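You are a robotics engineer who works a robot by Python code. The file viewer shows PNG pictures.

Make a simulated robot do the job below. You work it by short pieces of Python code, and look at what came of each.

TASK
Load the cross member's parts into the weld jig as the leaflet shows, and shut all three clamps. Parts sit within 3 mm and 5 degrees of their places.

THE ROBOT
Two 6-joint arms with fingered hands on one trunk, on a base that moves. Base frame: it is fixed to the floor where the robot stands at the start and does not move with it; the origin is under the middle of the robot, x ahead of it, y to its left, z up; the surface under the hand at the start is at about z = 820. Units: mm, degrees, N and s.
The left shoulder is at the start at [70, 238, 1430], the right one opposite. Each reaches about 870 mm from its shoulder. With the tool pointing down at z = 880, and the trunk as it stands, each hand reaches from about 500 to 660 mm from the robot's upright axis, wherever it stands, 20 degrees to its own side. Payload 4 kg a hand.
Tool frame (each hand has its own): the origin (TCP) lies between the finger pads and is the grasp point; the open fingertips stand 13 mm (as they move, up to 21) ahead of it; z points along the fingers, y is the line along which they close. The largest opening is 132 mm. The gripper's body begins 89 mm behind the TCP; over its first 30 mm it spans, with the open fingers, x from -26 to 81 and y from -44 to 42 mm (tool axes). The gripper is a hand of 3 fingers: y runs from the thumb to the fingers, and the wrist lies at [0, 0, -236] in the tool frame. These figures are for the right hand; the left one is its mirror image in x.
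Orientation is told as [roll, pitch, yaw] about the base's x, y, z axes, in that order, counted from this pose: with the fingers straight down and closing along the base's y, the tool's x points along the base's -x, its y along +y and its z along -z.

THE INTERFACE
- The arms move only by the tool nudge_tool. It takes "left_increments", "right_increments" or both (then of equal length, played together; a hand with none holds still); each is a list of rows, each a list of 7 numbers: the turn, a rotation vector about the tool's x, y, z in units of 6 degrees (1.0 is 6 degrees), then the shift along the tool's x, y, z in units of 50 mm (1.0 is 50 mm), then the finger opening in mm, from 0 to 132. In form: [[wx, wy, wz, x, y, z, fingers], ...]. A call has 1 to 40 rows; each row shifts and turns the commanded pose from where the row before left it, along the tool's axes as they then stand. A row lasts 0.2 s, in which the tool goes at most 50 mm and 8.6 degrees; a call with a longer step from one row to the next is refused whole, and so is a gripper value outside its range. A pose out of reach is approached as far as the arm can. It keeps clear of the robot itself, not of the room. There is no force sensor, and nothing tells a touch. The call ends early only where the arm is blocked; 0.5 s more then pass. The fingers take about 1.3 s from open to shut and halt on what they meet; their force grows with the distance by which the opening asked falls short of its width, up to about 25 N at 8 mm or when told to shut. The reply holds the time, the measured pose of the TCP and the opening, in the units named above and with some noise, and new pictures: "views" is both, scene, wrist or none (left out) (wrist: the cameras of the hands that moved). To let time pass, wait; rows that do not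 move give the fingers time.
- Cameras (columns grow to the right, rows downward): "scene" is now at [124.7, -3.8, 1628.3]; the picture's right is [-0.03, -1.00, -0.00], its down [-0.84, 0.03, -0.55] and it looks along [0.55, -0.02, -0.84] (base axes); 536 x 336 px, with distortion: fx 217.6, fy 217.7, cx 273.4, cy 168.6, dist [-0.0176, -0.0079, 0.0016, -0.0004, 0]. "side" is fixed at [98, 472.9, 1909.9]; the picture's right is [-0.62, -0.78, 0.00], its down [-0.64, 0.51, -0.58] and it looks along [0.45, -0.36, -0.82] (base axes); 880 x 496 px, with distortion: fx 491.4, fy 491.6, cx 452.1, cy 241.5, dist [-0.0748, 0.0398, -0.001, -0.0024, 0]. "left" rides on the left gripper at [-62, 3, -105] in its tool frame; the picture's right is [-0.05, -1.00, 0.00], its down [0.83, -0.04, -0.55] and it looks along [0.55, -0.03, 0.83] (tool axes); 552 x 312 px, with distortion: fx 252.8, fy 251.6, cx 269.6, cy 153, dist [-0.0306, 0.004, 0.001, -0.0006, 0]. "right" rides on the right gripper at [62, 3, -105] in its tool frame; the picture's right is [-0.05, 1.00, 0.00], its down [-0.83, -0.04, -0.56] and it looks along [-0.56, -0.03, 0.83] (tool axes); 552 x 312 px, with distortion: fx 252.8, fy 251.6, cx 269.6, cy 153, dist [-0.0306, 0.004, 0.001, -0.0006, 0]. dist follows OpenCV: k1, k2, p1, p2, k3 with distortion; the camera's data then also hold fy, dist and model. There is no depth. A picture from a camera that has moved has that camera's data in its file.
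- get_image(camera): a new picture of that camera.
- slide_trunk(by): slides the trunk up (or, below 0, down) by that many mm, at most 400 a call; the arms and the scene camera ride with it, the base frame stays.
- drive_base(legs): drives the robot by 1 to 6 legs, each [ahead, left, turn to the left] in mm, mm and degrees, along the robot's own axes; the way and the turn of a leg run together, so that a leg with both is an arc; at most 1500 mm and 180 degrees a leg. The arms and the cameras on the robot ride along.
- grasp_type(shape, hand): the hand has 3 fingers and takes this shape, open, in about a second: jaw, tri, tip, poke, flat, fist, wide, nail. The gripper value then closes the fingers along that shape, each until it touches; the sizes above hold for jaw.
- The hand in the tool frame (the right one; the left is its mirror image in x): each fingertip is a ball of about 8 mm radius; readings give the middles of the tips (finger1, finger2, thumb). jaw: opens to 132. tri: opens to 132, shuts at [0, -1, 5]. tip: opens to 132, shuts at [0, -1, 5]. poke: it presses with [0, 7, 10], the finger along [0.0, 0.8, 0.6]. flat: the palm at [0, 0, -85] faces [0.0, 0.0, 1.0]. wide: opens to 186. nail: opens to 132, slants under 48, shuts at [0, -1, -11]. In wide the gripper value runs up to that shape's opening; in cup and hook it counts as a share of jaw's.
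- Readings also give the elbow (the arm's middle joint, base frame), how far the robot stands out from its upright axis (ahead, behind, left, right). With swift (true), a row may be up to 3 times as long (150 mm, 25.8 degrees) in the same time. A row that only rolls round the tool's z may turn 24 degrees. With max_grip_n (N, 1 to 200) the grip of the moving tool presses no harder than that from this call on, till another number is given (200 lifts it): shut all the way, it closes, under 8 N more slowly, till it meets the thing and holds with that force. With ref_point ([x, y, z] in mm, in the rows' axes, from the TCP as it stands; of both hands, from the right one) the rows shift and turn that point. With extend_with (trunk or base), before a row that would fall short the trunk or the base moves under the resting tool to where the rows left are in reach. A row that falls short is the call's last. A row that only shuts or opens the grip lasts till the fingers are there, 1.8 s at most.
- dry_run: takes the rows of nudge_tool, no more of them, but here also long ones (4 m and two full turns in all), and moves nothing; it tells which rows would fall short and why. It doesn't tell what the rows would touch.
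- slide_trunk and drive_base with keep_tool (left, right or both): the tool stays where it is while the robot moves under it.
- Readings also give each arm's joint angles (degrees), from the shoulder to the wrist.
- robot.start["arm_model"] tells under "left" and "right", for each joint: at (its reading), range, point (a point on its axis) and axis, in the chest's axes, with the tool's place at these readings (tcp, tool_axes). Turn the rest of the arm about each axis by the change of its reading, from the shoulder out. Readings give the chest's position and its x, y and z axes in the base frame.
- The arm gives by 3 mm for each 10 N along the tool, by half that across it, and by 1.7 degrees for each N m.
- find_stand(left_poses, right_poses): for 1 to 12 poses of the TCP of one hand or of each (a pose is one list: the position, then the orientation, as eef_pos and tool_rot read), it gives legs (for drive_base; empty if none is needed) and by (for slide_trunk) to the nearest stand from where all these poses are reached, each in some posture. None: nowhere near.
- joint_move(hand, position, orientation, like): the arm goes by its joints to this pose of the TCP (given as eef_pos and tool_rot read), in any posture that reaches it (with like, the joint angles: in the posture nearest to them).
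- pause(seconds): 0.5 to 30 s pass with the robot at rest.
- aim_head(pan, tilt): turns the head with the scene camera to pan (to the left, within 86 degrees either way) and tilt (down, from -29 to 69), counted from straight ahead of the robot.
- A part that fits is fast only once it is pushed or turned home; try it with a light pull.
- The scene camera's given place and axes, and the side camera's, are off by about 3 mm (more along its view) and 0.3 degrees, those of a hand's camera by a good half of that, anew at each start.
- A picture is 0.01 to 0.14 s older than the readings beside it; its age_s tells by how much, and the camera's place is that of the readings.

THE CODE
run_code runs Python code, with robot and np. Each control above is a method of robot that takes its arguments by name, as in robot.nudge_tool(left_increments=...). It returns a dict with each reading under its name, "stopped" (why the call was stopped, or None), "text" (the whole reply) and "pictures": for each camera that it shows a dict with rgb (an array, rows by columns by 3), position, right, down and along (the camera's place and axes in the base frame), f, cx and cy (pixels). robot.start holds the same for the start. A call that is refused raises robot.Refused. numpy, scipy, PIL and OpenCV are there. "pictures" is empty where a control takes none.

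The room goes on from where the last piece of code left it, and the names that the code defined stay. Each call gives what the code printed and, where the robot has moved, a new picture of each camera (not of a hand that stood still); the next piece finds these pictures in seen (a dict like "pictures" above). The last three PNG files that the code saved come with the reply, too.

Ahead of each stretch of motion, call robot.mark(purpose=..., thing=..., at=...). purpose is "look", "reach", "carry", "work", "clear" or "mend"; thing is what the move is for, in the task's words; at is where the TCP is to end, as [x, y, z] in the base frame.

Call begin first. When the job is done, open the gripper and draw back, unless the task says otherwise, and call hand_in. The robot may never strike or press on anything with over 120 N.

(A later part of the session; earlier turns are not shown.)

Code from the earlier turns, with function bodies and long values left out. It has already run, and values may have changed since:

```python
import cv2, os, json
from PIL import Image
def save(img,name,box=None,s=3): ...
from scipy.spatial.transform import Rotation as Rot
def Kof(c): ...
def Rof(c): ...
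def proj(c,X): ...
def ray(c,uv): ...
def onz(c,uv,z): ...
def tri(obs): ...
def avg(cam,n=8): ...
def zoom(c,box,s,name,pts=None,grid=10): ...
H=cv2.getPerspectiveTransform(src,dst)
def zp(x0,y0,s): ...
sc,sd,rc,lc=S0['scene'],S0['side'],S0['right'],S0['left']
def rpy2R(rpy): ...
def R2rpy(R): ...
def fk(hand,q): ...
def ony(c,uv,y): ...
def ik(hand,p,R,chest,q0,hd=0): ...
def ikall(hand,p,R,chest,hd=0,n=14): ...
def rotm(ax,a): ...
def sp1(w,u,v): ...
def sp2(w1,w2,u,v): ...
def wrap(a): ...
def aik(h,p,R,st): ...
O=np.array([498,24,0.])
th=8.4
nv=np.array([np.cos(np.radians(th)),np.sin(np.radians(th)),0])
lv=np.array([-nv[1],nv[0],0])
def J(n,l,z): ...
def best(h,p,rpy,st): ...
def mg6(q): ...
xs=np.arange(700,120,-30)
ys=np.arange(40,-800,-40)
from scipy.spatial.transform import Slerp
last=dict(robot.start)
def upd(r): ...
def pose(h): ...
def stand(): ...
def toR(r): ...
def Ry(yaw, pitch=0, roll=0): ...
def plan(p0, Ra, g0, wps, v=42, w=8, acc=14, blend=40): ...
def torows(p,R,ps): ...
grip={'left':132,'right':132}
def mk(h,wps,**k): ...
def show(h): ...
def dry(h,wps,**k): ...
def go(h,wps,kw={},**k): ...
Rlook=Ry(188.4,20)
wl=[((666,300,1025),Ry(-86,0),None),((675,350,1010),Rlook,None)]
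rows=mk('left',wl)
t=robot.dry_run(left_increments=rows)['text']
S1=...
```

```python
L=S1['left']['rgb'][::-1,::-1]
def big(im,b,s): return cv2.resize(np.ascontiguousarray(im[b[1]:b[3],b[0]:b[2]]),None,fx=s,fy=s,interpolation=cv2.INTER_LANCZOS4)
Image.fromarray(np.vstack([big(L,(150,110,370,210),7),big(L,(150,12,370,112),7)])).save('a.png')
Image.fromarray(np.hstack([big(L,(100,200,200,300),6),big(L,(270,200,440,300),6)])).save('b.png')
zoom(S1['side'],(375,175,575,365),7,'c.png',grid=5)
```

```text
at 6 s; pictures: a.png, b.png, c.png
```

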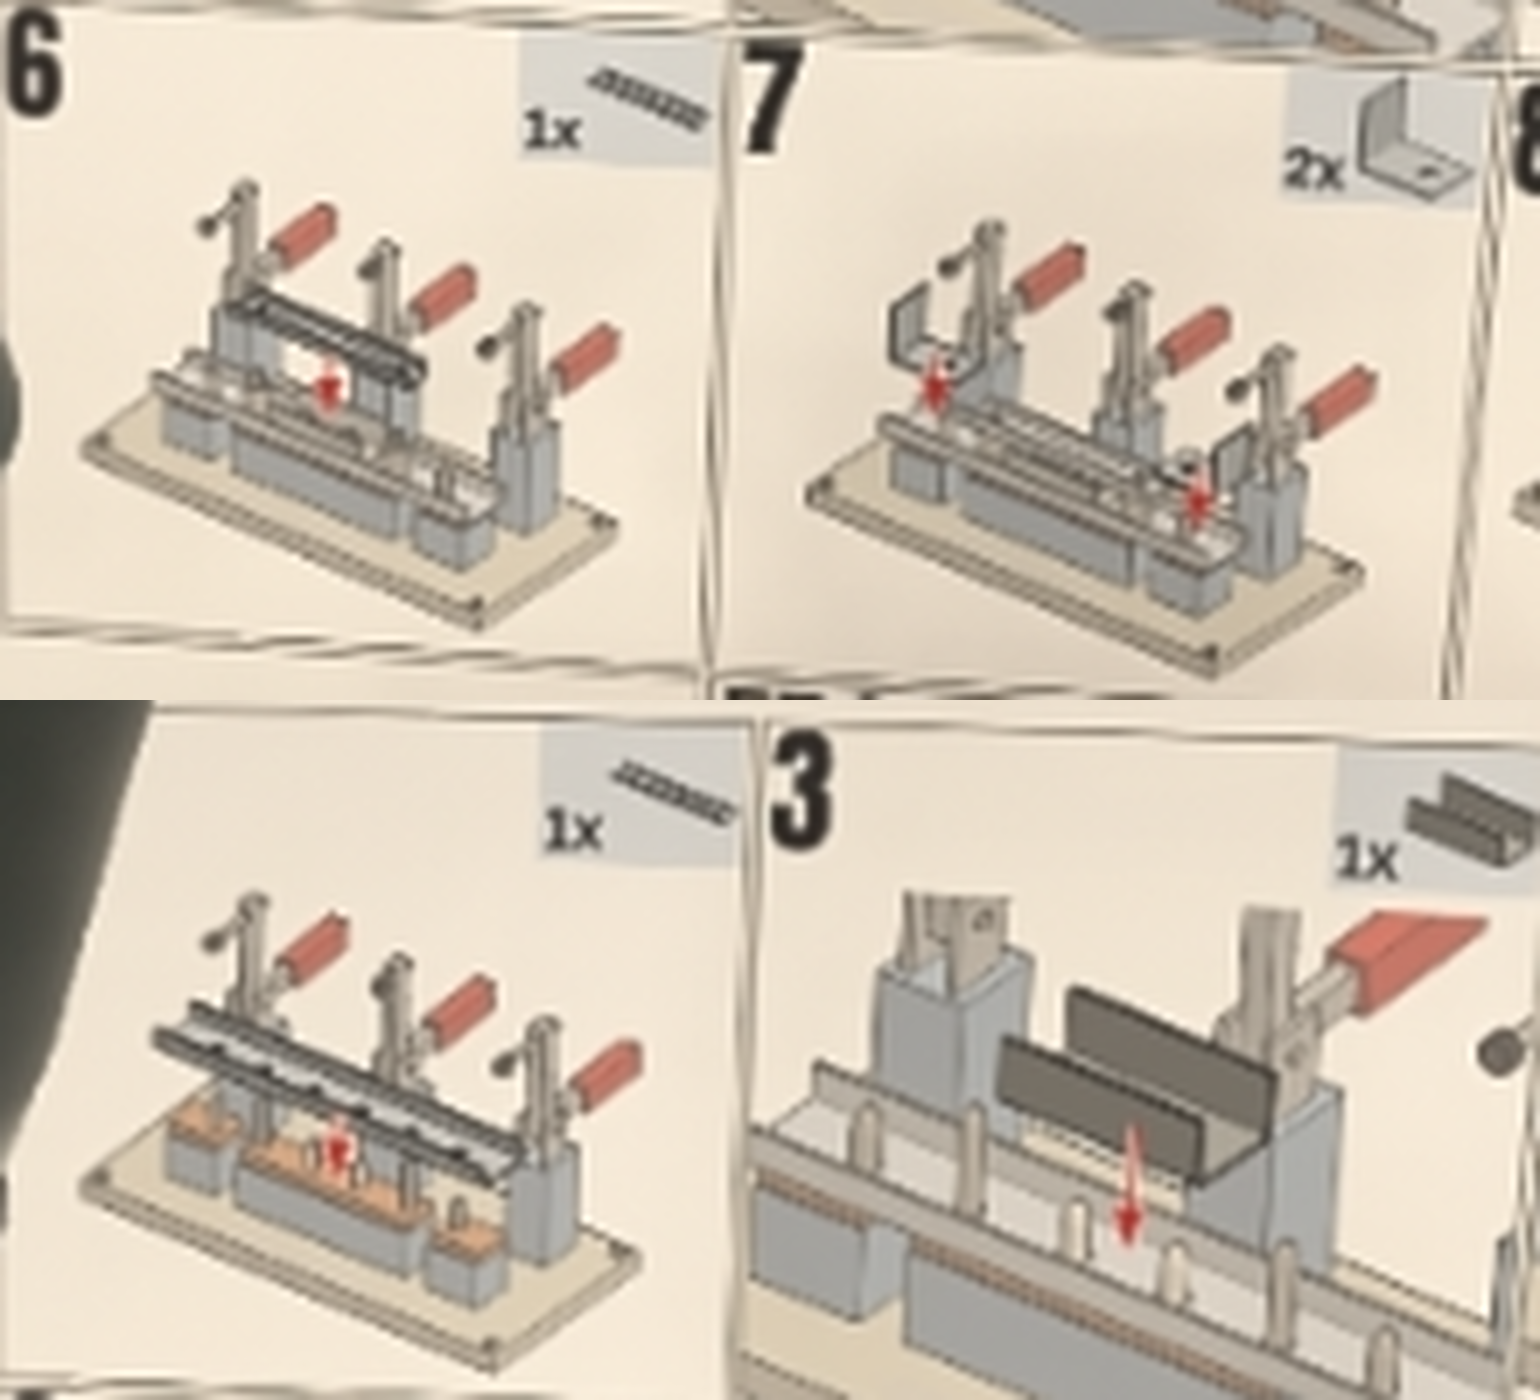

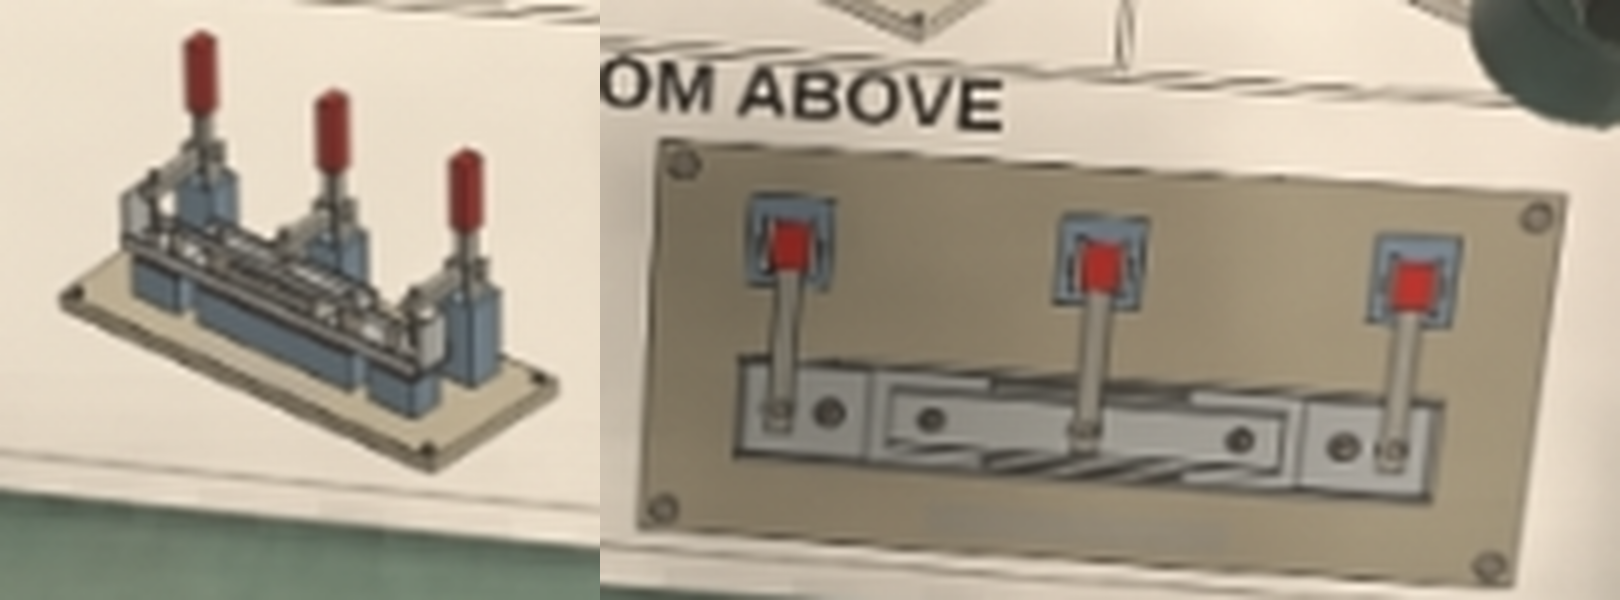

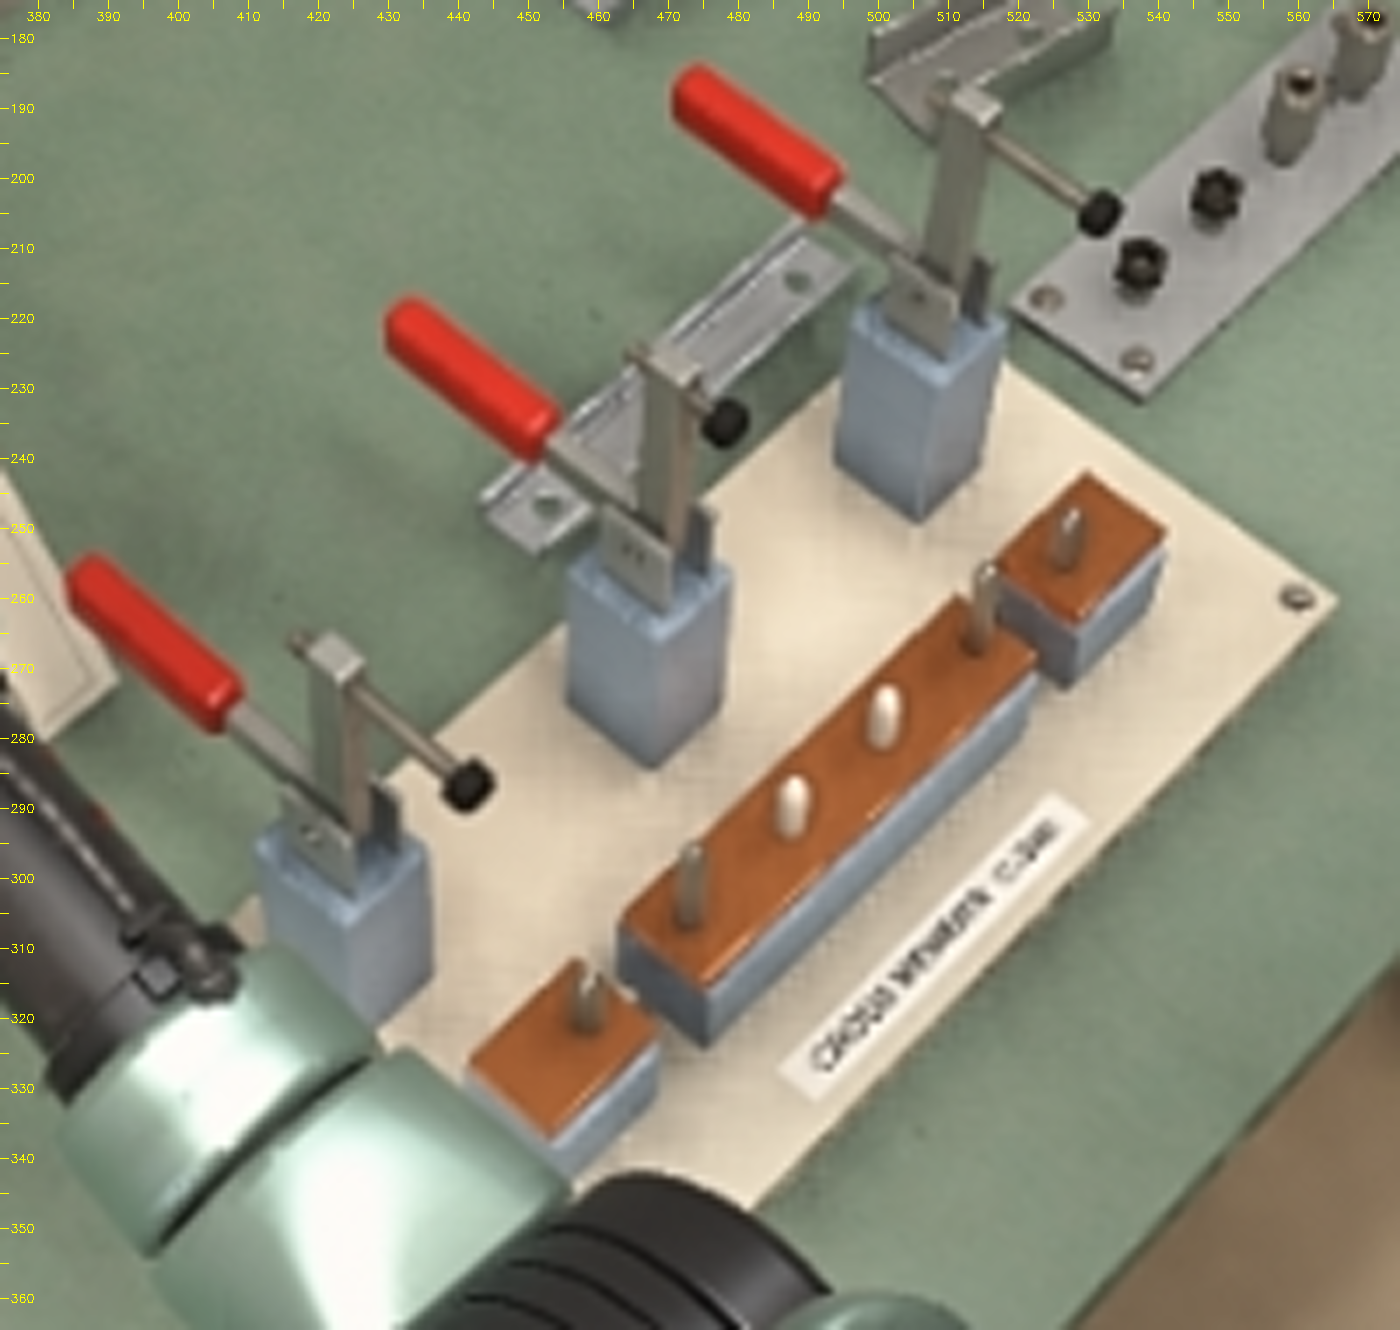

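```python
d=zp(375,175,7);a=zp(200,125,11);s1=S1['side']
def toJ(X): X=np.array(X);return np.array([(X-O)@nv,(X-O)@lv,X[...,2]]).T
F2={'p1tip':[(sc,a(317,762)),(s1,d(591,972))],'p2tip':[(sc,a(461,717)),(s1,d(693,845))],'p3tip':[(sc,a(624,720)),(s1,d(795,778))],'p4tip':[(sc,a(765,700)),(s1,d(887,688))],'p5tip':[(sc,a(921,645)),(s1,d(988,563))],'p6tip':[(sc,a(1062,648)),(s1,d(1073,510))],
'cuFL':[(sc,a(224,880)),(s1,d(550,1140))],'cuBL':[(sc,a(217,772)),(s1,d(467,1062))],'cuFR':[(sc,a(1172,732)),(s1,d(1167,531))],'cuBR':[(sc,a(1147,634)),(s1,d(1088,470))],
'pad1':[(sc,a(153,510)),(s1,d(468,786))],'pad2':[(sc,a(650,347)),(s1,d(725,423))],'pad3':[(sc,a(1155,367)),(s1,d(1099,214))],
'top1':[(sc,a(138,343)),(s1,d(336,655))],'top2':[(sc,a(637,268)),(s1,d(676,368))],'top3':[(sc,a(1118,208)),(s1,d(975,107))],
'he1':[(sc,a(183,190)),(s1,d(84,574))],'he2':[(sc,a(605,140)),(s1,d(400,315))],'he3':[(sc,a(1010,92)),(s1,d(688,82))],
'hb1':[(sc,a(197,365)),(s1,d(228,708))],'hb3':[(sc,a(1047,255)),(s1,d(828,197))],
'postFLtop3':[(sc,a(1043,470)),(s1,d(940,378))],'postFLbot3':[(sc,a(1018,600)),(s1,d(917,523))]}
for k,o in F2.items():
    X,e=tri(o);print(k,X,toJ(X),e)
```

```text
p1tip [482.2 147.7 920.1] [  2.4 124.7 920.1] [array([-0. ,  0.1]), array([-0. , -0.1])]
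p2tip [490.2  98.8 935.5] [  3.2  75.1 935.5] [array([ 0. , -0.2]), array([0.1, 0.3])]
p3tip [497.7  47.4 914.3] [  3.1  23.2 914.3] [array([ 0., -0.]), array([0., 0.])]
p4tip [504.3  -0.  914. ] [  2.8 -24.7 914. ] [array([ 0. , -0.2]), array([0.1, 0.2])]
p5tip [513.4 -52.4 931.6] [  4.1 -77.8 931.6] [array([ 0. , -0.1]), array([0. , 0.1])]
p6tip [ 519.8 -101.4  913.4] [   3.2 -127.3  913.4] [array([-0. ,  0.2]), array([-0.1, -0.2])]
cuFL [458.1 183.6 882.4] [-16.1 163.7 882.4] [array([-0. ,  0.1]), array([-0.1, -0.1])]
cuBL [495.4 188.8 887.4] [ 21.5 163.4 887.4] [array([-0. ,  0.2]), array([-0.2, -0.4])]
cuFR [ 505.9 -142.2  877.3] [ -16.5 -165.6  877.3] [array([ 0. , -0.1]), array([0. , 0.1])]
cuBR [ 543.  -137.   880.4] [  21.  -165.8  880.4] [array([-0. ,  0.1]), array([-0. , -0.1])]
pad1 [ 505.5  176.8 1038.9] [  29.8  150.  1038.9] [array([-0. ,  0.1]), array([-0.1, -0.2])]
pad2 [ 560.6   32.1 1036.6] [  63.1   -1.1 1036.6] [array([-0.1,  0.3]), array([-0.1, -0.4])]
pad3 [ 550.9 -122.5 1032.2] [  31.  -152.6 1032.2] [array([-0.1,  0.3]), array([-0.1, -0.4])]
top1 [ 558.3  184.5 1051.1] [  83.1  149.9 1051.1] [array([ 0. , -0.1]), array([0.1, 0.2])]
top2 [ 581.1   35.8 1048.3] [  83.9   -0.5 1048.3] [array([-0.1,  0.5]), array([-0.2, -0.8])]
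top3 [ 605.5 -115.5 1042.2] [  85.9 -153.7 1042.2] [array([-0.1,  0.3]), array([-0.1, -0.5])]
he1 [680.3 202.6 972.9] [206.4 150.  972.9] [array([-0.2,  0.7]), array([-0.3, -1.2])]
he2 [705.6  53.7 965.2] [209.7  -1.  965.2] [array([-0.2,  0.6]), array([-0.2, -1. ])]
he3 [728.2 -96.3 961.2] [ 210.1 -152.6  961.2] [array([-0.2,  0.5]), array([-0.1, -0.8])]
hb1 [614.1 192.6 960.6] [139.5 149.9 960.6] [array([-0.1,  0.3]), array([-0.2, -0.5])]
hb3 [ 659.2 -105.2  952. ] [ 140.6 -151.4  952. ] [array([-0.1,  0.2]), array([-0.1, -0.4])]
postFLtop3 [ 589.2 -100.5  918.9] [  72.  -136.5  918.9] [array([-0. ,  0.1]), array([-0. , -0.2])]
postFLbot3 [586.9 -97.6 831.7] [  70.2 -133.3  831.7] [array([-0. ,  0.1]), array([-0.1, -0.2])]
at 6 s; pictures: none, as the robot has not moved
```

```python
O=np.array([500,24,0.])
def sol(h,p,R,st):
    s=[o for o in aik(h,p,toR(R),st) if o[0][5]<0 and o[0][1]<100]
    return max(s,key=lambda o:mg6(o[0])) if s else None
obs=np.array([J(85,l_,z) for l_ in(-152,0,150) for z in(1000,1025,1048)]+[J(n_,l_,1036) for l_,n_ in((-152,30),(-152,55),(0,62),(150,30),(150,55))])
def clear(o):
    E,W=o[2],o[3];t=np.clip((obs-E)@(W-E)/((W-E)@(W-E)),0,1)
    return np.linalg.norm(obs-(E+t[:,None]*(W-E)),axis=1).min()
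need=[('U',(746,-287,840),[0,0,-93]),('slP',J(0,75,925),[0,0,8]),('slPup',J(0,75,965),[0,0,8]),('sl',(641,-399,850),[0,0,8]),('slup',(641,-399,900),[0,0,8]),('chP',J(0,0,895),[0,0,-81.6]),('chPup',J(0,0,960),[0,0,-81.6]),
('strap',J(183,-103,828),[0,0,-81.6]),('strapUp',J(183,-80,950),[0,0,-81.6]),('nut',(620,-249,835),[0,0,8])]
res=[]
for hd in (25,35,45,55):
 for x in range(0,260,25):
  for y in range(-300,141,25):
      for z in (1360,1400,1440,1480):
        st=(x,y,hd,z);m=[]
        for k,p,rp in need:
            o=sol('right',p,rp,st)
            m.append(-1 if o is None else min(mg6(o[0]),o[1]))
            if m[-1]<0:break
            if k=='strap': cl=clear(o)
        if min(m)>0: res.append((round(min(m),1),st,need[int(np.argmin(m))][0],round(cl)))
res.sort(key=lambda r:-r[0])
for r_ in res[:40]: print(r_)
```

```text
(np.float64(15.7), (150, 125, 35, 1480), 'chPup', 65)
(np.float64(13.5), (125, 100, 35, 1480), 'U', 65)
(np.float64(13.1), (50, -200, 55, 1480), 'slup', 73)
(np.float64(12.6), (75, -50, 45, 1480), 'slPup', 62)
(np.float64(12.4), (75, -25, 45, 1480), 'slPup', 63)
(np.float64(12.1), (75, 0, 45, 1480), 'slPup', 64)
(np.float64(11.7), (50, -75, 45, 1480), 'U', 68)
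(np.float64(11.5), (50, -100, 45, 1480), 'slPup', 70)
(np.float64(11.1), (75, -225, 55, 1480), 'slPup', 70)
(np.float64(10.1), (75, -250, 55, 1480), 'slPup', 77)
(np.float64(9.8), (75, -75, 45, 1480), 'slPup', 62)
(np.float64(9.4), (175, 125, 35, 1480), 'slup', 64)
(np.float64(9.4), (50, -125, 45, 1480), 'slPup', 74)
(np.float64(9.2), (100, 50, 35, 1480), 'slPup', 64)
(np.float64(9.1), (150, 100, 35, 1480), 'slPup', 62)
(np.float64(9.0), (125, 75, 35, 1480), 'slPup', 62)
(np.float64(8.6), (25, -150, 55, 1480), 'U', 75)
(np.float64(8.4), (50, -175, 55, 1480), 'slup', 69)
(np.float64(7.7), (100, 50, 45, 1480), 'slup', 66)
(np.float64(7.7), (75, -300, 55, 1440), 'slPup', 69)
(np.float64(7.6), (25, -150, 45, 1440), 'chPup', 67)
(np.float64(7.5), (75, -100, 45, 1480), 'slPup', 63)
(np.float64(7.5), (50, -275, 55, 1440), 'strap', 73)
(np.float64(7.5), (100, -225, 55, 1480), 'slup', 64)
(np.float64(7.1), (125, 100, 45, 1480), 'slup', 71)
(np.float64(6.8), (100, 50, 35, 1440), 'chPup', 51)
(np.float64(6.8), (100, -250, 55, 1480), 'slPup', 68)
(np.float64(6.7), (25, -125, 45, 1440), 'chPup', 62)
(np.float64(6.6), (75, -200, 55, 1480), 'slup', 66)
(np.float64(6.4), (125, 125, 35, 1440), 'slup', 56)
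(np.float64(6.4), (50, -125, 45, 1440), 'chPup', 54)
(np.float64(6.3), (50, -150, 45, 1440), 'slPup', 57)
(np.float64(6.3), (100, -275, 55, 1480), 'slPup', 74)
(np.float64(6.2), (25, -100, 45, 1440), 'chPup', 60)
(np.float64(6.2), (25, -75, 45, 1440), 'chPup', 59)
(np.float64(6.1), (100, 75, 35, 1440), 'slPup', 53)
(np.float64(6.1), (100, 125, 35, 1440), 'slPup', 59)
(np.float64(5.7), (75, 25, 35, 1440), 'chPup', 53)
(np.float64(5.7), (75, -125, 45, 1480), 'slPup', 65)
(np.float64(5.6), (75, 50, 35, 1440), 'slPup', 55)
at 6 s; pictures: none, as the robot has not moved
```

```python
stA=(245,-135,45,1429);stB=(65,-50,45,1480)
Rz45=rotm((0,0,1),np.radians(45))
hov=np.array([917,-335,990.])
pr=Rz45.T@(hov-np.array([245,-135,0]))+np.array([0,0,0]);print(pr)
for z in (990,900,828):
    print(z,sol('right',(917,-335,z),[0,0,98.4],stA))
o=sol('right',pr,[0,0,53.4],stand());print(o)
q0=np.array(last['right_joint angles']);q1=o[0]
for t in np.linspace(0,1,11):
    P_,R_,pts=fk('right',q0+(q1-q0)*t);print(round(t,1),P_+np.array(last['chest position']),R_[:,2].round(2),pts[3]+np.array(last['chest position']))
for k,p,rp in need: 
    if k in('U','chP','chPup'): rp=[0,0,rp[2]+180]
    print(k,sol('right',p,rp,stB)[:3])
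```

```text
[ 333.8 -616.6  990. ]
990 None
900 (array([ -11.6,   58.3,    0. ,   72. ,   62.8,  -69.6, -159.7]), np.float64(12.27601317731353), array([ 648.9, -451.2, 1259. ]), array([ 917. , -334.9, 1136.4]))
828 (array([  -0.8,   46.3,    0. ,   55.2,   52.3,  -66.2, -170.2]), np.float64(1.7640967696714824), array([ 642.4, -400.1, 1208.4]), array([ 917. , -334.9, 1064.4]))
None
Traceback (most recent call last):
  File "code16", line 9, in <module>
    q0=np.array(last['right_joint angles']);q1=o[0]
                                               ~^^^
TypeError: 'NoneType' object is not subscriptable
at 6 s; pictures: none, as the robot has not moved
```

```python
for z in (990,950,900,828):
    print(z,sol('right',(917,-335,z),[0,0,-81.6],stA))
pr=np.array([337,-617,980.])
o=sol('right',pr,[0,0,-126.6],stand());print(o)
q0=np.array(last['right_joint angles']);q1=o[0]
for t in np.linspace(0,1,11):
    P_,R_,pts=fk('right',q0+(q1-q0)*t);print(round(t,1),P_+np.array(last['chest position']),R_[:,2].round(2),pts[3]+np.array(last['chest position']))
for k,p,rp in need: 
    print(k,sol('right',p,rp,stB)[:3])
```

```text
990 None
950 (array([-20.6,  70.4,   0. ,  80.3,  74.2, -66.6,  26.6]), np.float64(45.44288008769297), array([ 665.9, -475.7, 1319. ]), array([ 917. , -335.1, 1186.4]))
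900 (array([-11.6,  58.3,   0. ,  72. ,  62.9, -69.6,  20.3]), np.float64(45.3809546784769), array([ 648.9, -451.3, 1259.1]), array([ 917. , -335.1, 1136.4]))
828 (array([ -0.8,  46.3,   0. ,  55.2,  52.3, -66.2,   9.7]), np.float64(48.79483174939325), array([ 642.4, -400.2, 1208.4]), array([ 917. , -335.1, 1064.4]))
(array([-33.7,  85.4,   0. ,  84.4,  89.2, -56.2,  29.8]), np.float64(32.330394148425455), array([  80.4, -556.3, 1392.2]), array([ 336.9, -617.1, 1216.4]))
0.0 [ 360.  -369.3 1145.3] [ 0. -0. -1.] [ 130.2 -540.3 1518.4]
0.1 [ 378.2 -311.2 1147.7] [ 0.   0.3 -0.9] [ 128.3 -544.2 1505.1]
0.2 [ 422.6 -277.3 1169.4] [ 0.2  0.6 -0.8] [ 125.8 -547.7 1491.7]
0.3 [ 483.3 -281.7 1195.5] [ 0.4  0.7 -0.6] [ 122.4 -550.6 1478.5]
0.4 [ 543.1 -327.6 1210.7] [ 0.7  0.6 -0.5] [ 118.4 -553.  1465.4]
0.5 [ 583.  -405.7 1204.3] [ 0.8  0.4 -0.5] [ 113.7 -554.9 1452.5]
0.6 [ 589.1 -496.9 1173. ] [ 0.9  0.1 -0.5] [ 108.3 -556.2 1439.8]
0.7 [ 556.9 -578.3 1122.3] [ 0.8 -0.1 -0.6] [ 102.3 -557.1 1427.4]
0.8 [ 493.2 -630.2 1063.7] [ 0.5 -0.3 -0.8] [  95.6 -557.3 1415.3]
0.9 [ 413.5 -642.4 1012. ] [ 0.2 -0.2 -0.9] [  88.3 -557.1 1403.5]
1.0 [ 336.9 -617.   980. ] [ 0. -0. -1.] [  80.4 -556.3 1392.2]
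U (array([ 10.7,  42.9,   0. ,  31.1,  51.5, -58.8,   5. ]), np.float64(29.108560107705415), array([ 485.3, -272.8, 1256. ]))
slP (array([ -1.6,  -7.6,   0. ,  96.7,  -7.6, -95.2, -53.9]), np.float64(15.363331189660641), array([ 264.4, -125.2, 1162.4]))
slPup (array([  -1.2,   -8.7,    0. ,  103.5,   -8.8, -102.2,  -55. ]), np.float64(12.75258373497907), array([ 262.1, -119.5, 1163.4]))
sl (array([-31.5,  55.4,   0. ,  59.3,  77.8, -46. , -88.7]), np.float64(34.49989963163529), array([ 416.7, -406. , 1310. ]))
slup (array([-48.6,  69.3,   0. ,  72. ,  90.8, -38.3, -80.8]), np.float64(17.356313503538587), array([ 445. , -428.5, 1383.6]))
chP (array([ -9.4,   3.6,   0. ,  99.4,   3.6, -90.2,  37.2]), np.float64(24.818099334260822), array([ 277.9, -200.2, 1160.3]))
chPup (array([  -9.3,    4.5,    0. ,  111.1,    4.6, -101.9,   38.3]), np.float64(13.111512009879036), array([ 282.3, -203.5, 1160.6]))
strap (array([ 15.5,  22.7,   0. ,  50.2,  23.5, -68.8,  21.2]), np.float64(45.673850782825184), array([ 443.2, -181.3, 1204.2]))
strapUp (array([ 10. ,  28.1,   0. ,  79.5,  27.7, -90.9,  31.7]), np.float64(24.108772907061862), array([ 442.1, -221.2, 1208. ]))
nut (array([-22.7,  44. ,   0. ,  75.8,  49.4, -57.7, -64.7]), np.float64(43.33935470875534), array([ 393.5, -370.8, 1256.4]))
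at 6 s; pictures: none, as the robot has not moved
```

```python
robot.mark(purpose='reach',thing='long channel',at=[917,-335,985])
upd(robot.slide_trunk(by=50));show('right')
stA=(265,-195,45,1480)
pr=Rz45.T@(np.array([917,-335,985.])-np.array([265,-195,0]))+np.array([3,0,0]);print(pr)
o=sol('right',pr,[0,0,-126.6],stand());print(o)
try:
    r=upd(robot.joint_move(hand='right',position=[float(v) for v in pr],orientation=[0,0,-126.6],like=[float(v) for v in o[0]]));show('right');print(r['text'])
except robot.Refused as e: print('refused',e)
```

```text
right [ 362.4 -369.2 1191.3] [0.1 0.1 0. ] w 131.9 q [-18.3 108.4   0.  130.3 -88.3  64.3 132.9] chest [   5.    -0.7 1478.6] t 7.4
[ 365. -560.  985.]
(array([-12.5,  59.5,   0. ,  85.6,  60.5, -75.5,  32.7]), np.float64(39.49500683561489), array([  65.7, -513.6, 1314.6]), array([ 365. , -560.1, 1221.4]))
right [ 364.1 -561.3  984.7] [  -0.1    0.  -126.5] w 131.9 q [-13.1  60.2   0.   86.3  60.9 -75.   33.2] chest [   3.3   -1.2 1479.7] t 14.4
clock: 14.4
left_eef_pos: [673.3, 349.9, 1062.0]
left_tool_rot: [0.1, 19.9, -171.5]
left_width: 131.8
left_shape: jaw
left_fingertips: [[-12.4, 74.4, 5.2], [11.9, 74.6, 4.3], [-0.1, -74.7, 4.2]]
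left_joint angles: [35.9, 12.3, 0.0, 66.3, 9.2, -82.7, -86.6]
left_elbow: [279.7, 307.0, 1245.2]
right_eef_pos: [364.1, -561.3, 984.7]
right_tool_rot: [-0.1, 0.0, -126.5]
right_width: 131.9
right_shape: jaw
right_fingertips: [[11.8, 74.2, 5.3], [-11.8, 74.0, 4.9], [-0.1, -75.5, 4.0]]
right_joint angles: [-13.1, 60.2, 0.0, 86.3, 60.9, -75.0, 33.2]
right_elbow: [61.3, -517.5, 1318.3]
trunk travel left (down, up): [-925.0, 15.0]
robot x, y, heading: [0.9, 0.6, -0.0]
stands out: [708.0, 235.0, 436.0, 625.0]
chest position: [3.3, -1.2, 1479.7]
chest axes: [[1.0, 0.0, -0.0023], [0.0, 1.0, 0.0008], [0.0023, -0.0008, 1.0]]
head pan, tilt: [-1.9, 56.8]
at 14 s; pictures: scene, right, left, side
```

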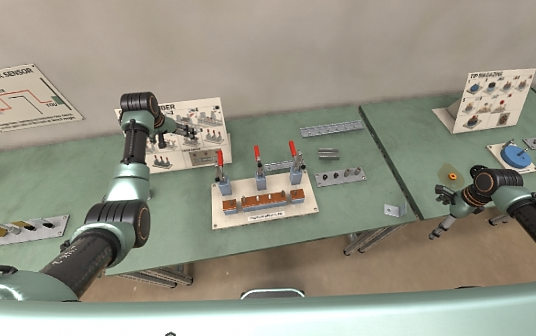

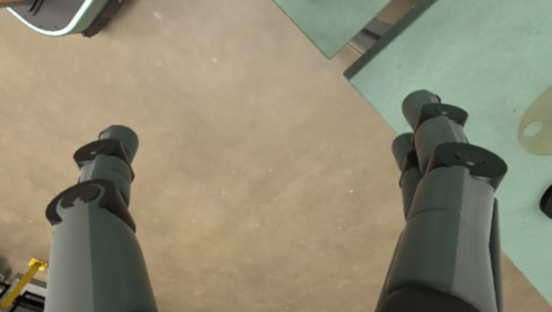

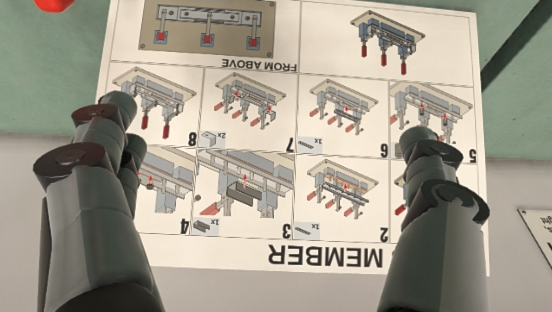

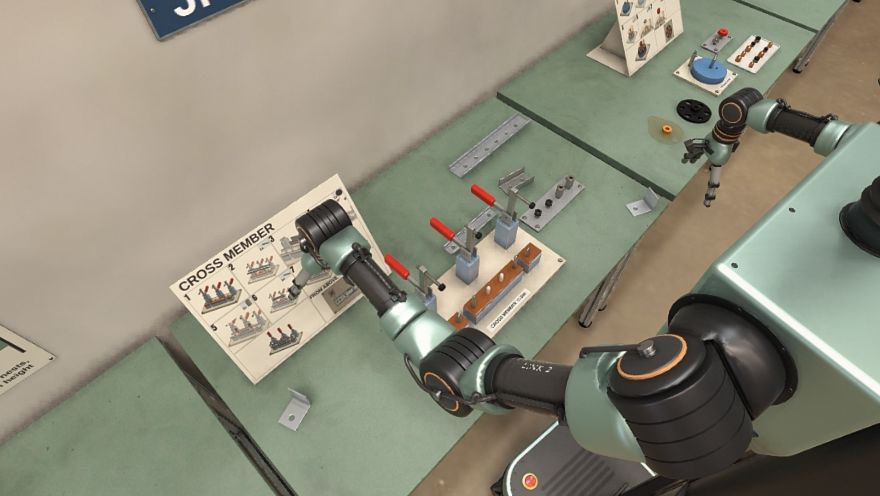

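```python
S2={k:avg(k,4) for k in ['left','scene']}
Image.fromarray(big(S2['left']['rgb'][::-1,::-1],(70,60,460,312),4)).save('a.png')
def leg(x,y,hd):
    x0,y0,h0=last['robot x, y, heading'];t=np.radians(hd-h0);dd=rotm((0,0,1),-np.radians(h0))[:2,:2]@np.array([x-x0,y-y0])
    if abs(t)<1e-3: return [float(dd[0]),float(dd[1]),float(hd-h0)]
    V=np.array([[np.sin(t),-(1-np.cos(t))],[1-np.cos(t),np.sin(t)]])/t;al=np.linalg.solve(V,dd);return [float(al[0]),float(al[1]),float(hd-h0)]
lg=leg(263,-197,45);print(lg)
r=upd(robot.drive_base(legs=[lg]));print(last['robot x, y, heading']);show('right');show('left')
S3={k:avg(k,4) for k in ['right','scene','side']}
zoom(S3['right'],(0,0,552,312),2.8,'b.png')
```

```text
[170.88904303098124, -290.2629764294151, 45.0]
[264.0, -198.4, 44.8]
right [ 917.1 -338.1  984.1] [ -0.1   0.  -81.7] w 131.9 q [-13.   60.2   0.   86.3  61.  -75.   33.2] chest [ 267.3 -196.8 1480. ] t 17.4
left [ 494.   523.8 1061.9] [   0.    20.  -126.6] w 131.8 q [ 36.   12.3   0.   66.3   9.2 -82.7 -86.6] chest [ 267.3 -196.8 1480. ] t 17.4
at 17 s; pictures: scene, right, left, side, a.png, b.png
```

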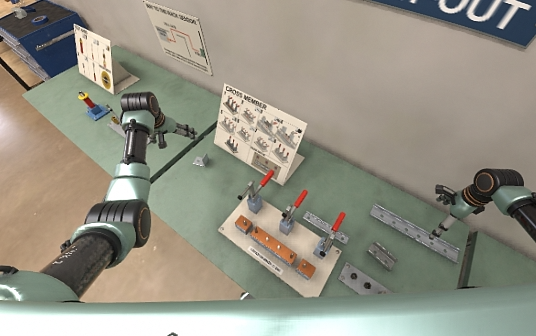

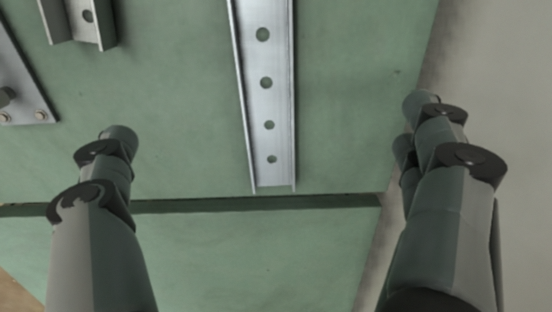

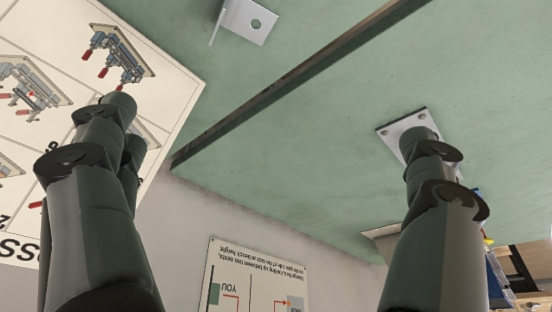

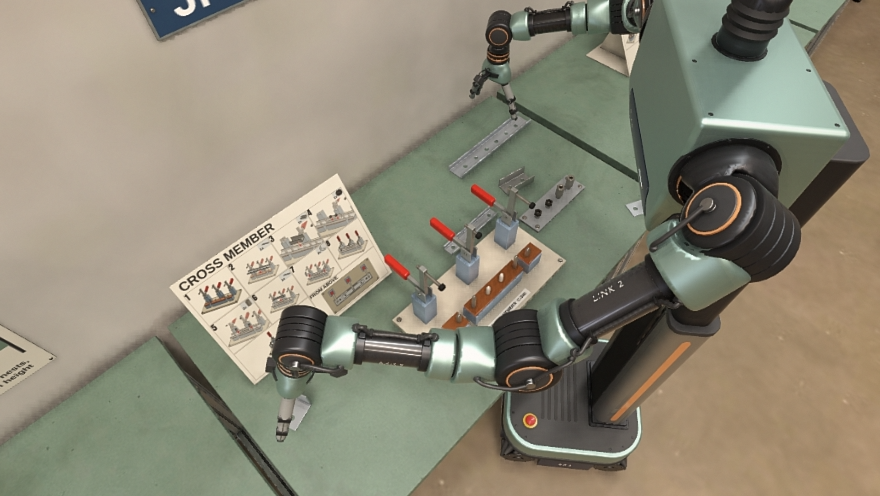

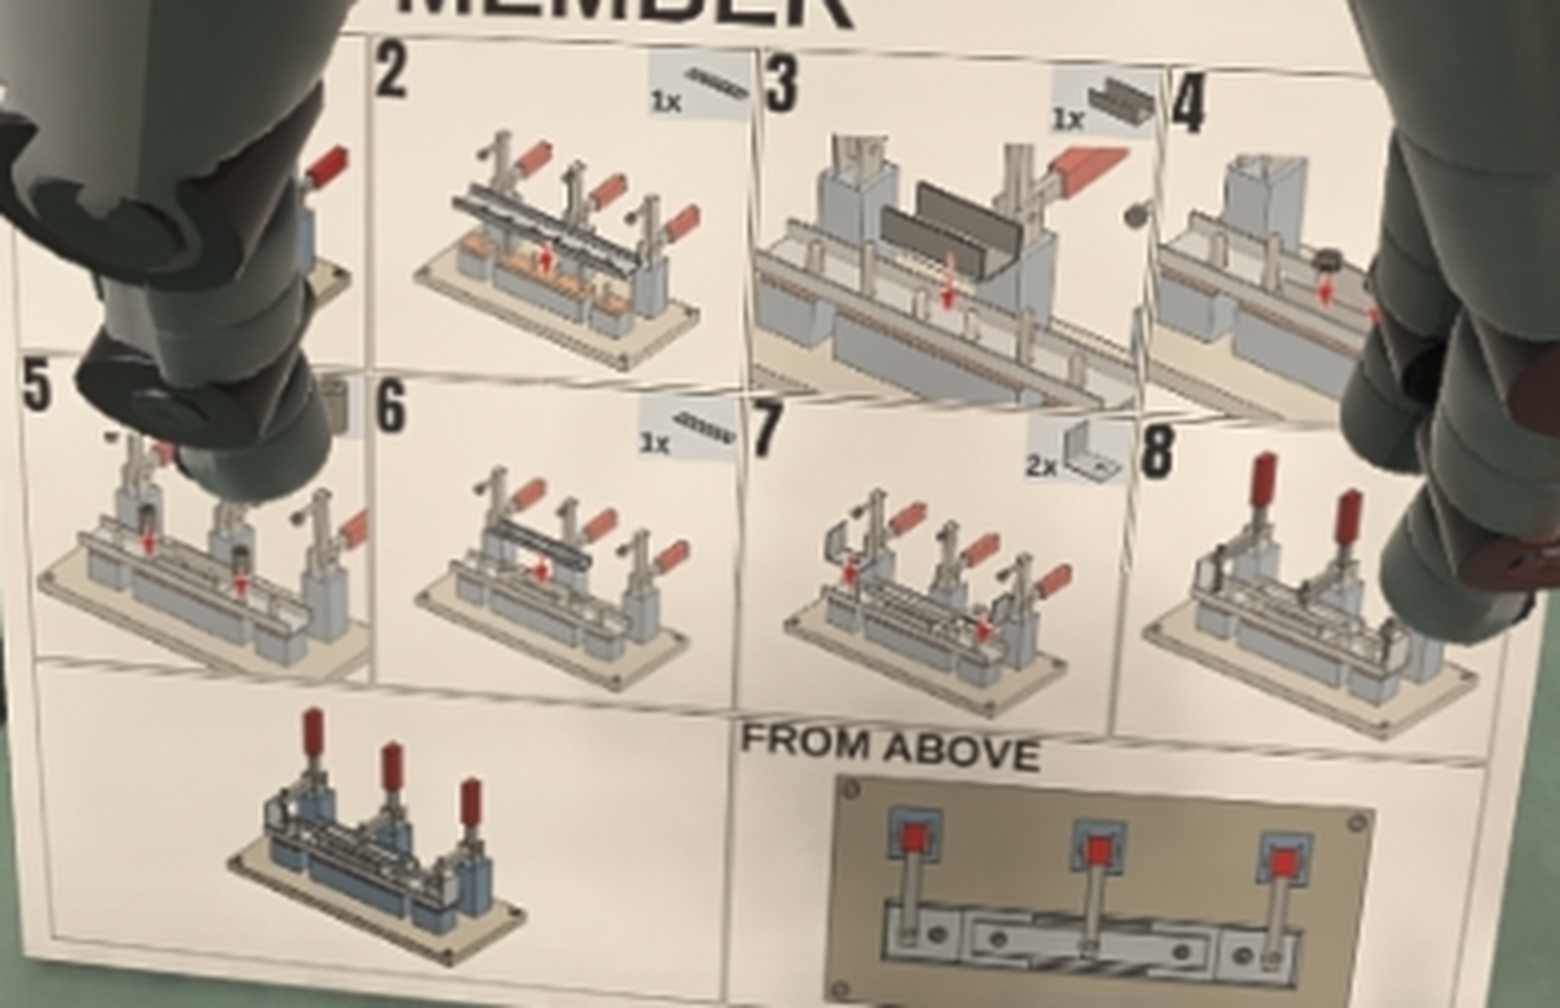

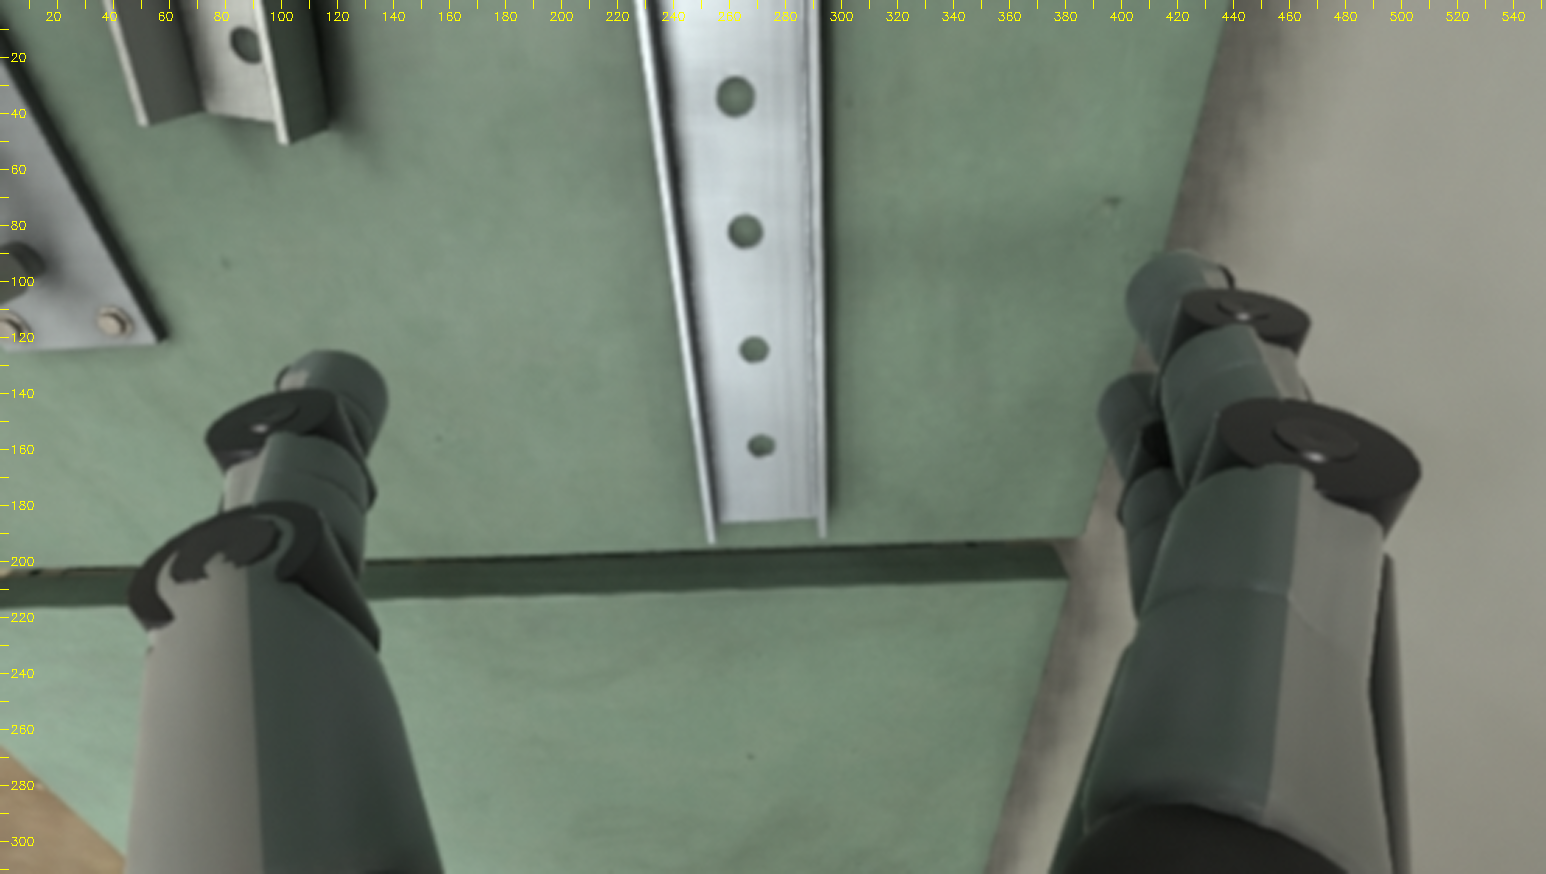

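```python
def blob(c,uv,rad=10,mode='auto'):
    img=c['rgb'].astype(float);s=8;x0,y0=int(uv[0])-rad,int(uv[1])-rad
    pa=cv2.resize(img[max(y0,0):y0+2*rad+1,max(x0,0):x0+2*rad+1],None,fx=s,fy=s,interpolation=cv2.INTER_CUBIC);x0=max(x0,0);y0=max(y0,0)
    cx,cy=int((uv[0]-x0+.5)*s),int((uv[1]-y0+.5)*s);ci=pa[cy-6:cy+7,cx-6:cx+7].mean((0,1))
    bd=np.median(np.r_[pa[0],pa[-1],pa[:,0],pa[:,-1]],0);t=((pa-bd)@(ci-bd))/((ci-bd)@(ci-bd))
    n,lab=cv2.connectedComponents((t>.5).astype(np.uint8));m=(lab==lab[cy,cx]).astype(np.uint8)
    ct=max(cv2.findContours(m,cv2.RETR_EXTERNAL,cv2.CHAIN_APPROX_NONE)[0],key=len)[:,0]
    return (ct+.5)/s-.5+[x0,y0]
def circ(c,ct,z):
    X=onz(c,ct,z)[:,:2];A=np.c_[2*X,np.ones(len(X))];s=np.linalg.lstsq(A,(X**2).sum(1),rcond=None)[0]
    return np.r_[s[:2],z],2*np.sqrt(s[2]+s[0]**2+s[1]**2)
def ortho(c,z,cen,half,s=6,name='a.png',yaw=th,grid=10,marks=()):
    # picture of the plane z from above: up is n (heading yaw), left is l
    n_=np.array([np.cos(np.radians(yaw)),np.sin(np.radians(yaw)),0]);l_=np.array([-n_[1],n_[0],0])
    hn,hl=half;vv,uu=np.mgrid[0:int(2*hn*s),0:int(2*hl*s)]
    X=np.array([cen[0],cen[1],z])+((hn-vv/s)[...,None]*n_+(hl-uu/s)[...,None]*l_)
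    m=proj(c,X.reshape(-1,3)).reshape(*vv.shape,2).astype(np.float32)
    im=cv2.remap(c['rgb'],m[...,0],m[...,1],cv2.INTER_CUBIC)
    for k in range(-int(hl//grid)*grid,int(hl)+1,grid):
        x=int((hl-k)*s);cv2.line(im,(x,0),(x,10),(255,255,0),1);cv2.putText(im,str(k),(x-10,24),0,.4,(255,255,0),1)
    for k in range(-int(hn//grid)*grid,int(hn)+1,grid):
        y=int((hn-k)*s);cv2.line(im,(0,y),(10,y),(255,255,0),1);cv2.putText(im,str(k),(12,y+4),0,.4,(255,255,0),1)
    for p in marks:
        dd=np.array([p[0]-cen[0],p[1]-cen[1],0]);cv2.drawMarker(im,(int((hl-dd@l_)*s),int((hn-dd@n_)*s)),(255,0,255),0,10,1)
    if name: Image.fromarray(im).save(name)
    return im
c3=S3['right'];e=zp(0,0,2.8)
cts=[blob(c3,e(*p),r_) for p,r_ in(((735,96),10),((745,231),9),((754,349),8),((761,445),8))]
for z in(818,820,822,824):
    cs=[circ(c3,ct,z) for ct in cts];print(z,[(x[0][:2].round(1),round(x[1],1)) for x in cs],np.linalg.norm(np.diff([x[0] for x in cs],axis=0),axis=1).round(2))
zoom(c3,(235,140,310,205),14,'a.png',grid=5)
zoom(c3,(25,0,135,65),12,'b.png',grid=5)
```

```text
818 [(array([ 907.7, -317.1]), np.float64(13.9)), (array([ 915.4, -365.5]), np.float64(13.9)), (array([ 923.5, -416.8]), np.float64(12.5)), (array([ 931.4, -467.2]), np.float64(12.7))] [49. 52. 51.]
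820 [(array([ 907.8, -316.8]), np.float64(13.8)), (array([ 915.4, -364.9]), np.float64(13.8)), (array([ 923.4, -415.8]), np.float64(12.4)), (array([ 931.3, -465.8]), np.float64(12.6))] [48.7 51.6 50.6]
822 [(array([ 907.8, -316.5]), np.float64(13.7)), (array([ 915.3, -364.2]), np.float64(13.7)), (array([ 923.3, -414.8]), np.float64(12.4)), (array([ 931.1, -464.4]), np.float64(12.5))] [48.3 51.2 50.2]
824 [(array([ 907.8, -316.2]), np.float64(13.6)), (array([ 915.3, -363.6]), np.float64(13.6)), (array([ 923.3, -413.7]), np.float64(12.3)), (array([ 931., -463.]), np.float64(12.4))] [48.  50.8 49.8]
at 17 s; pictures: a.png, b.png
```

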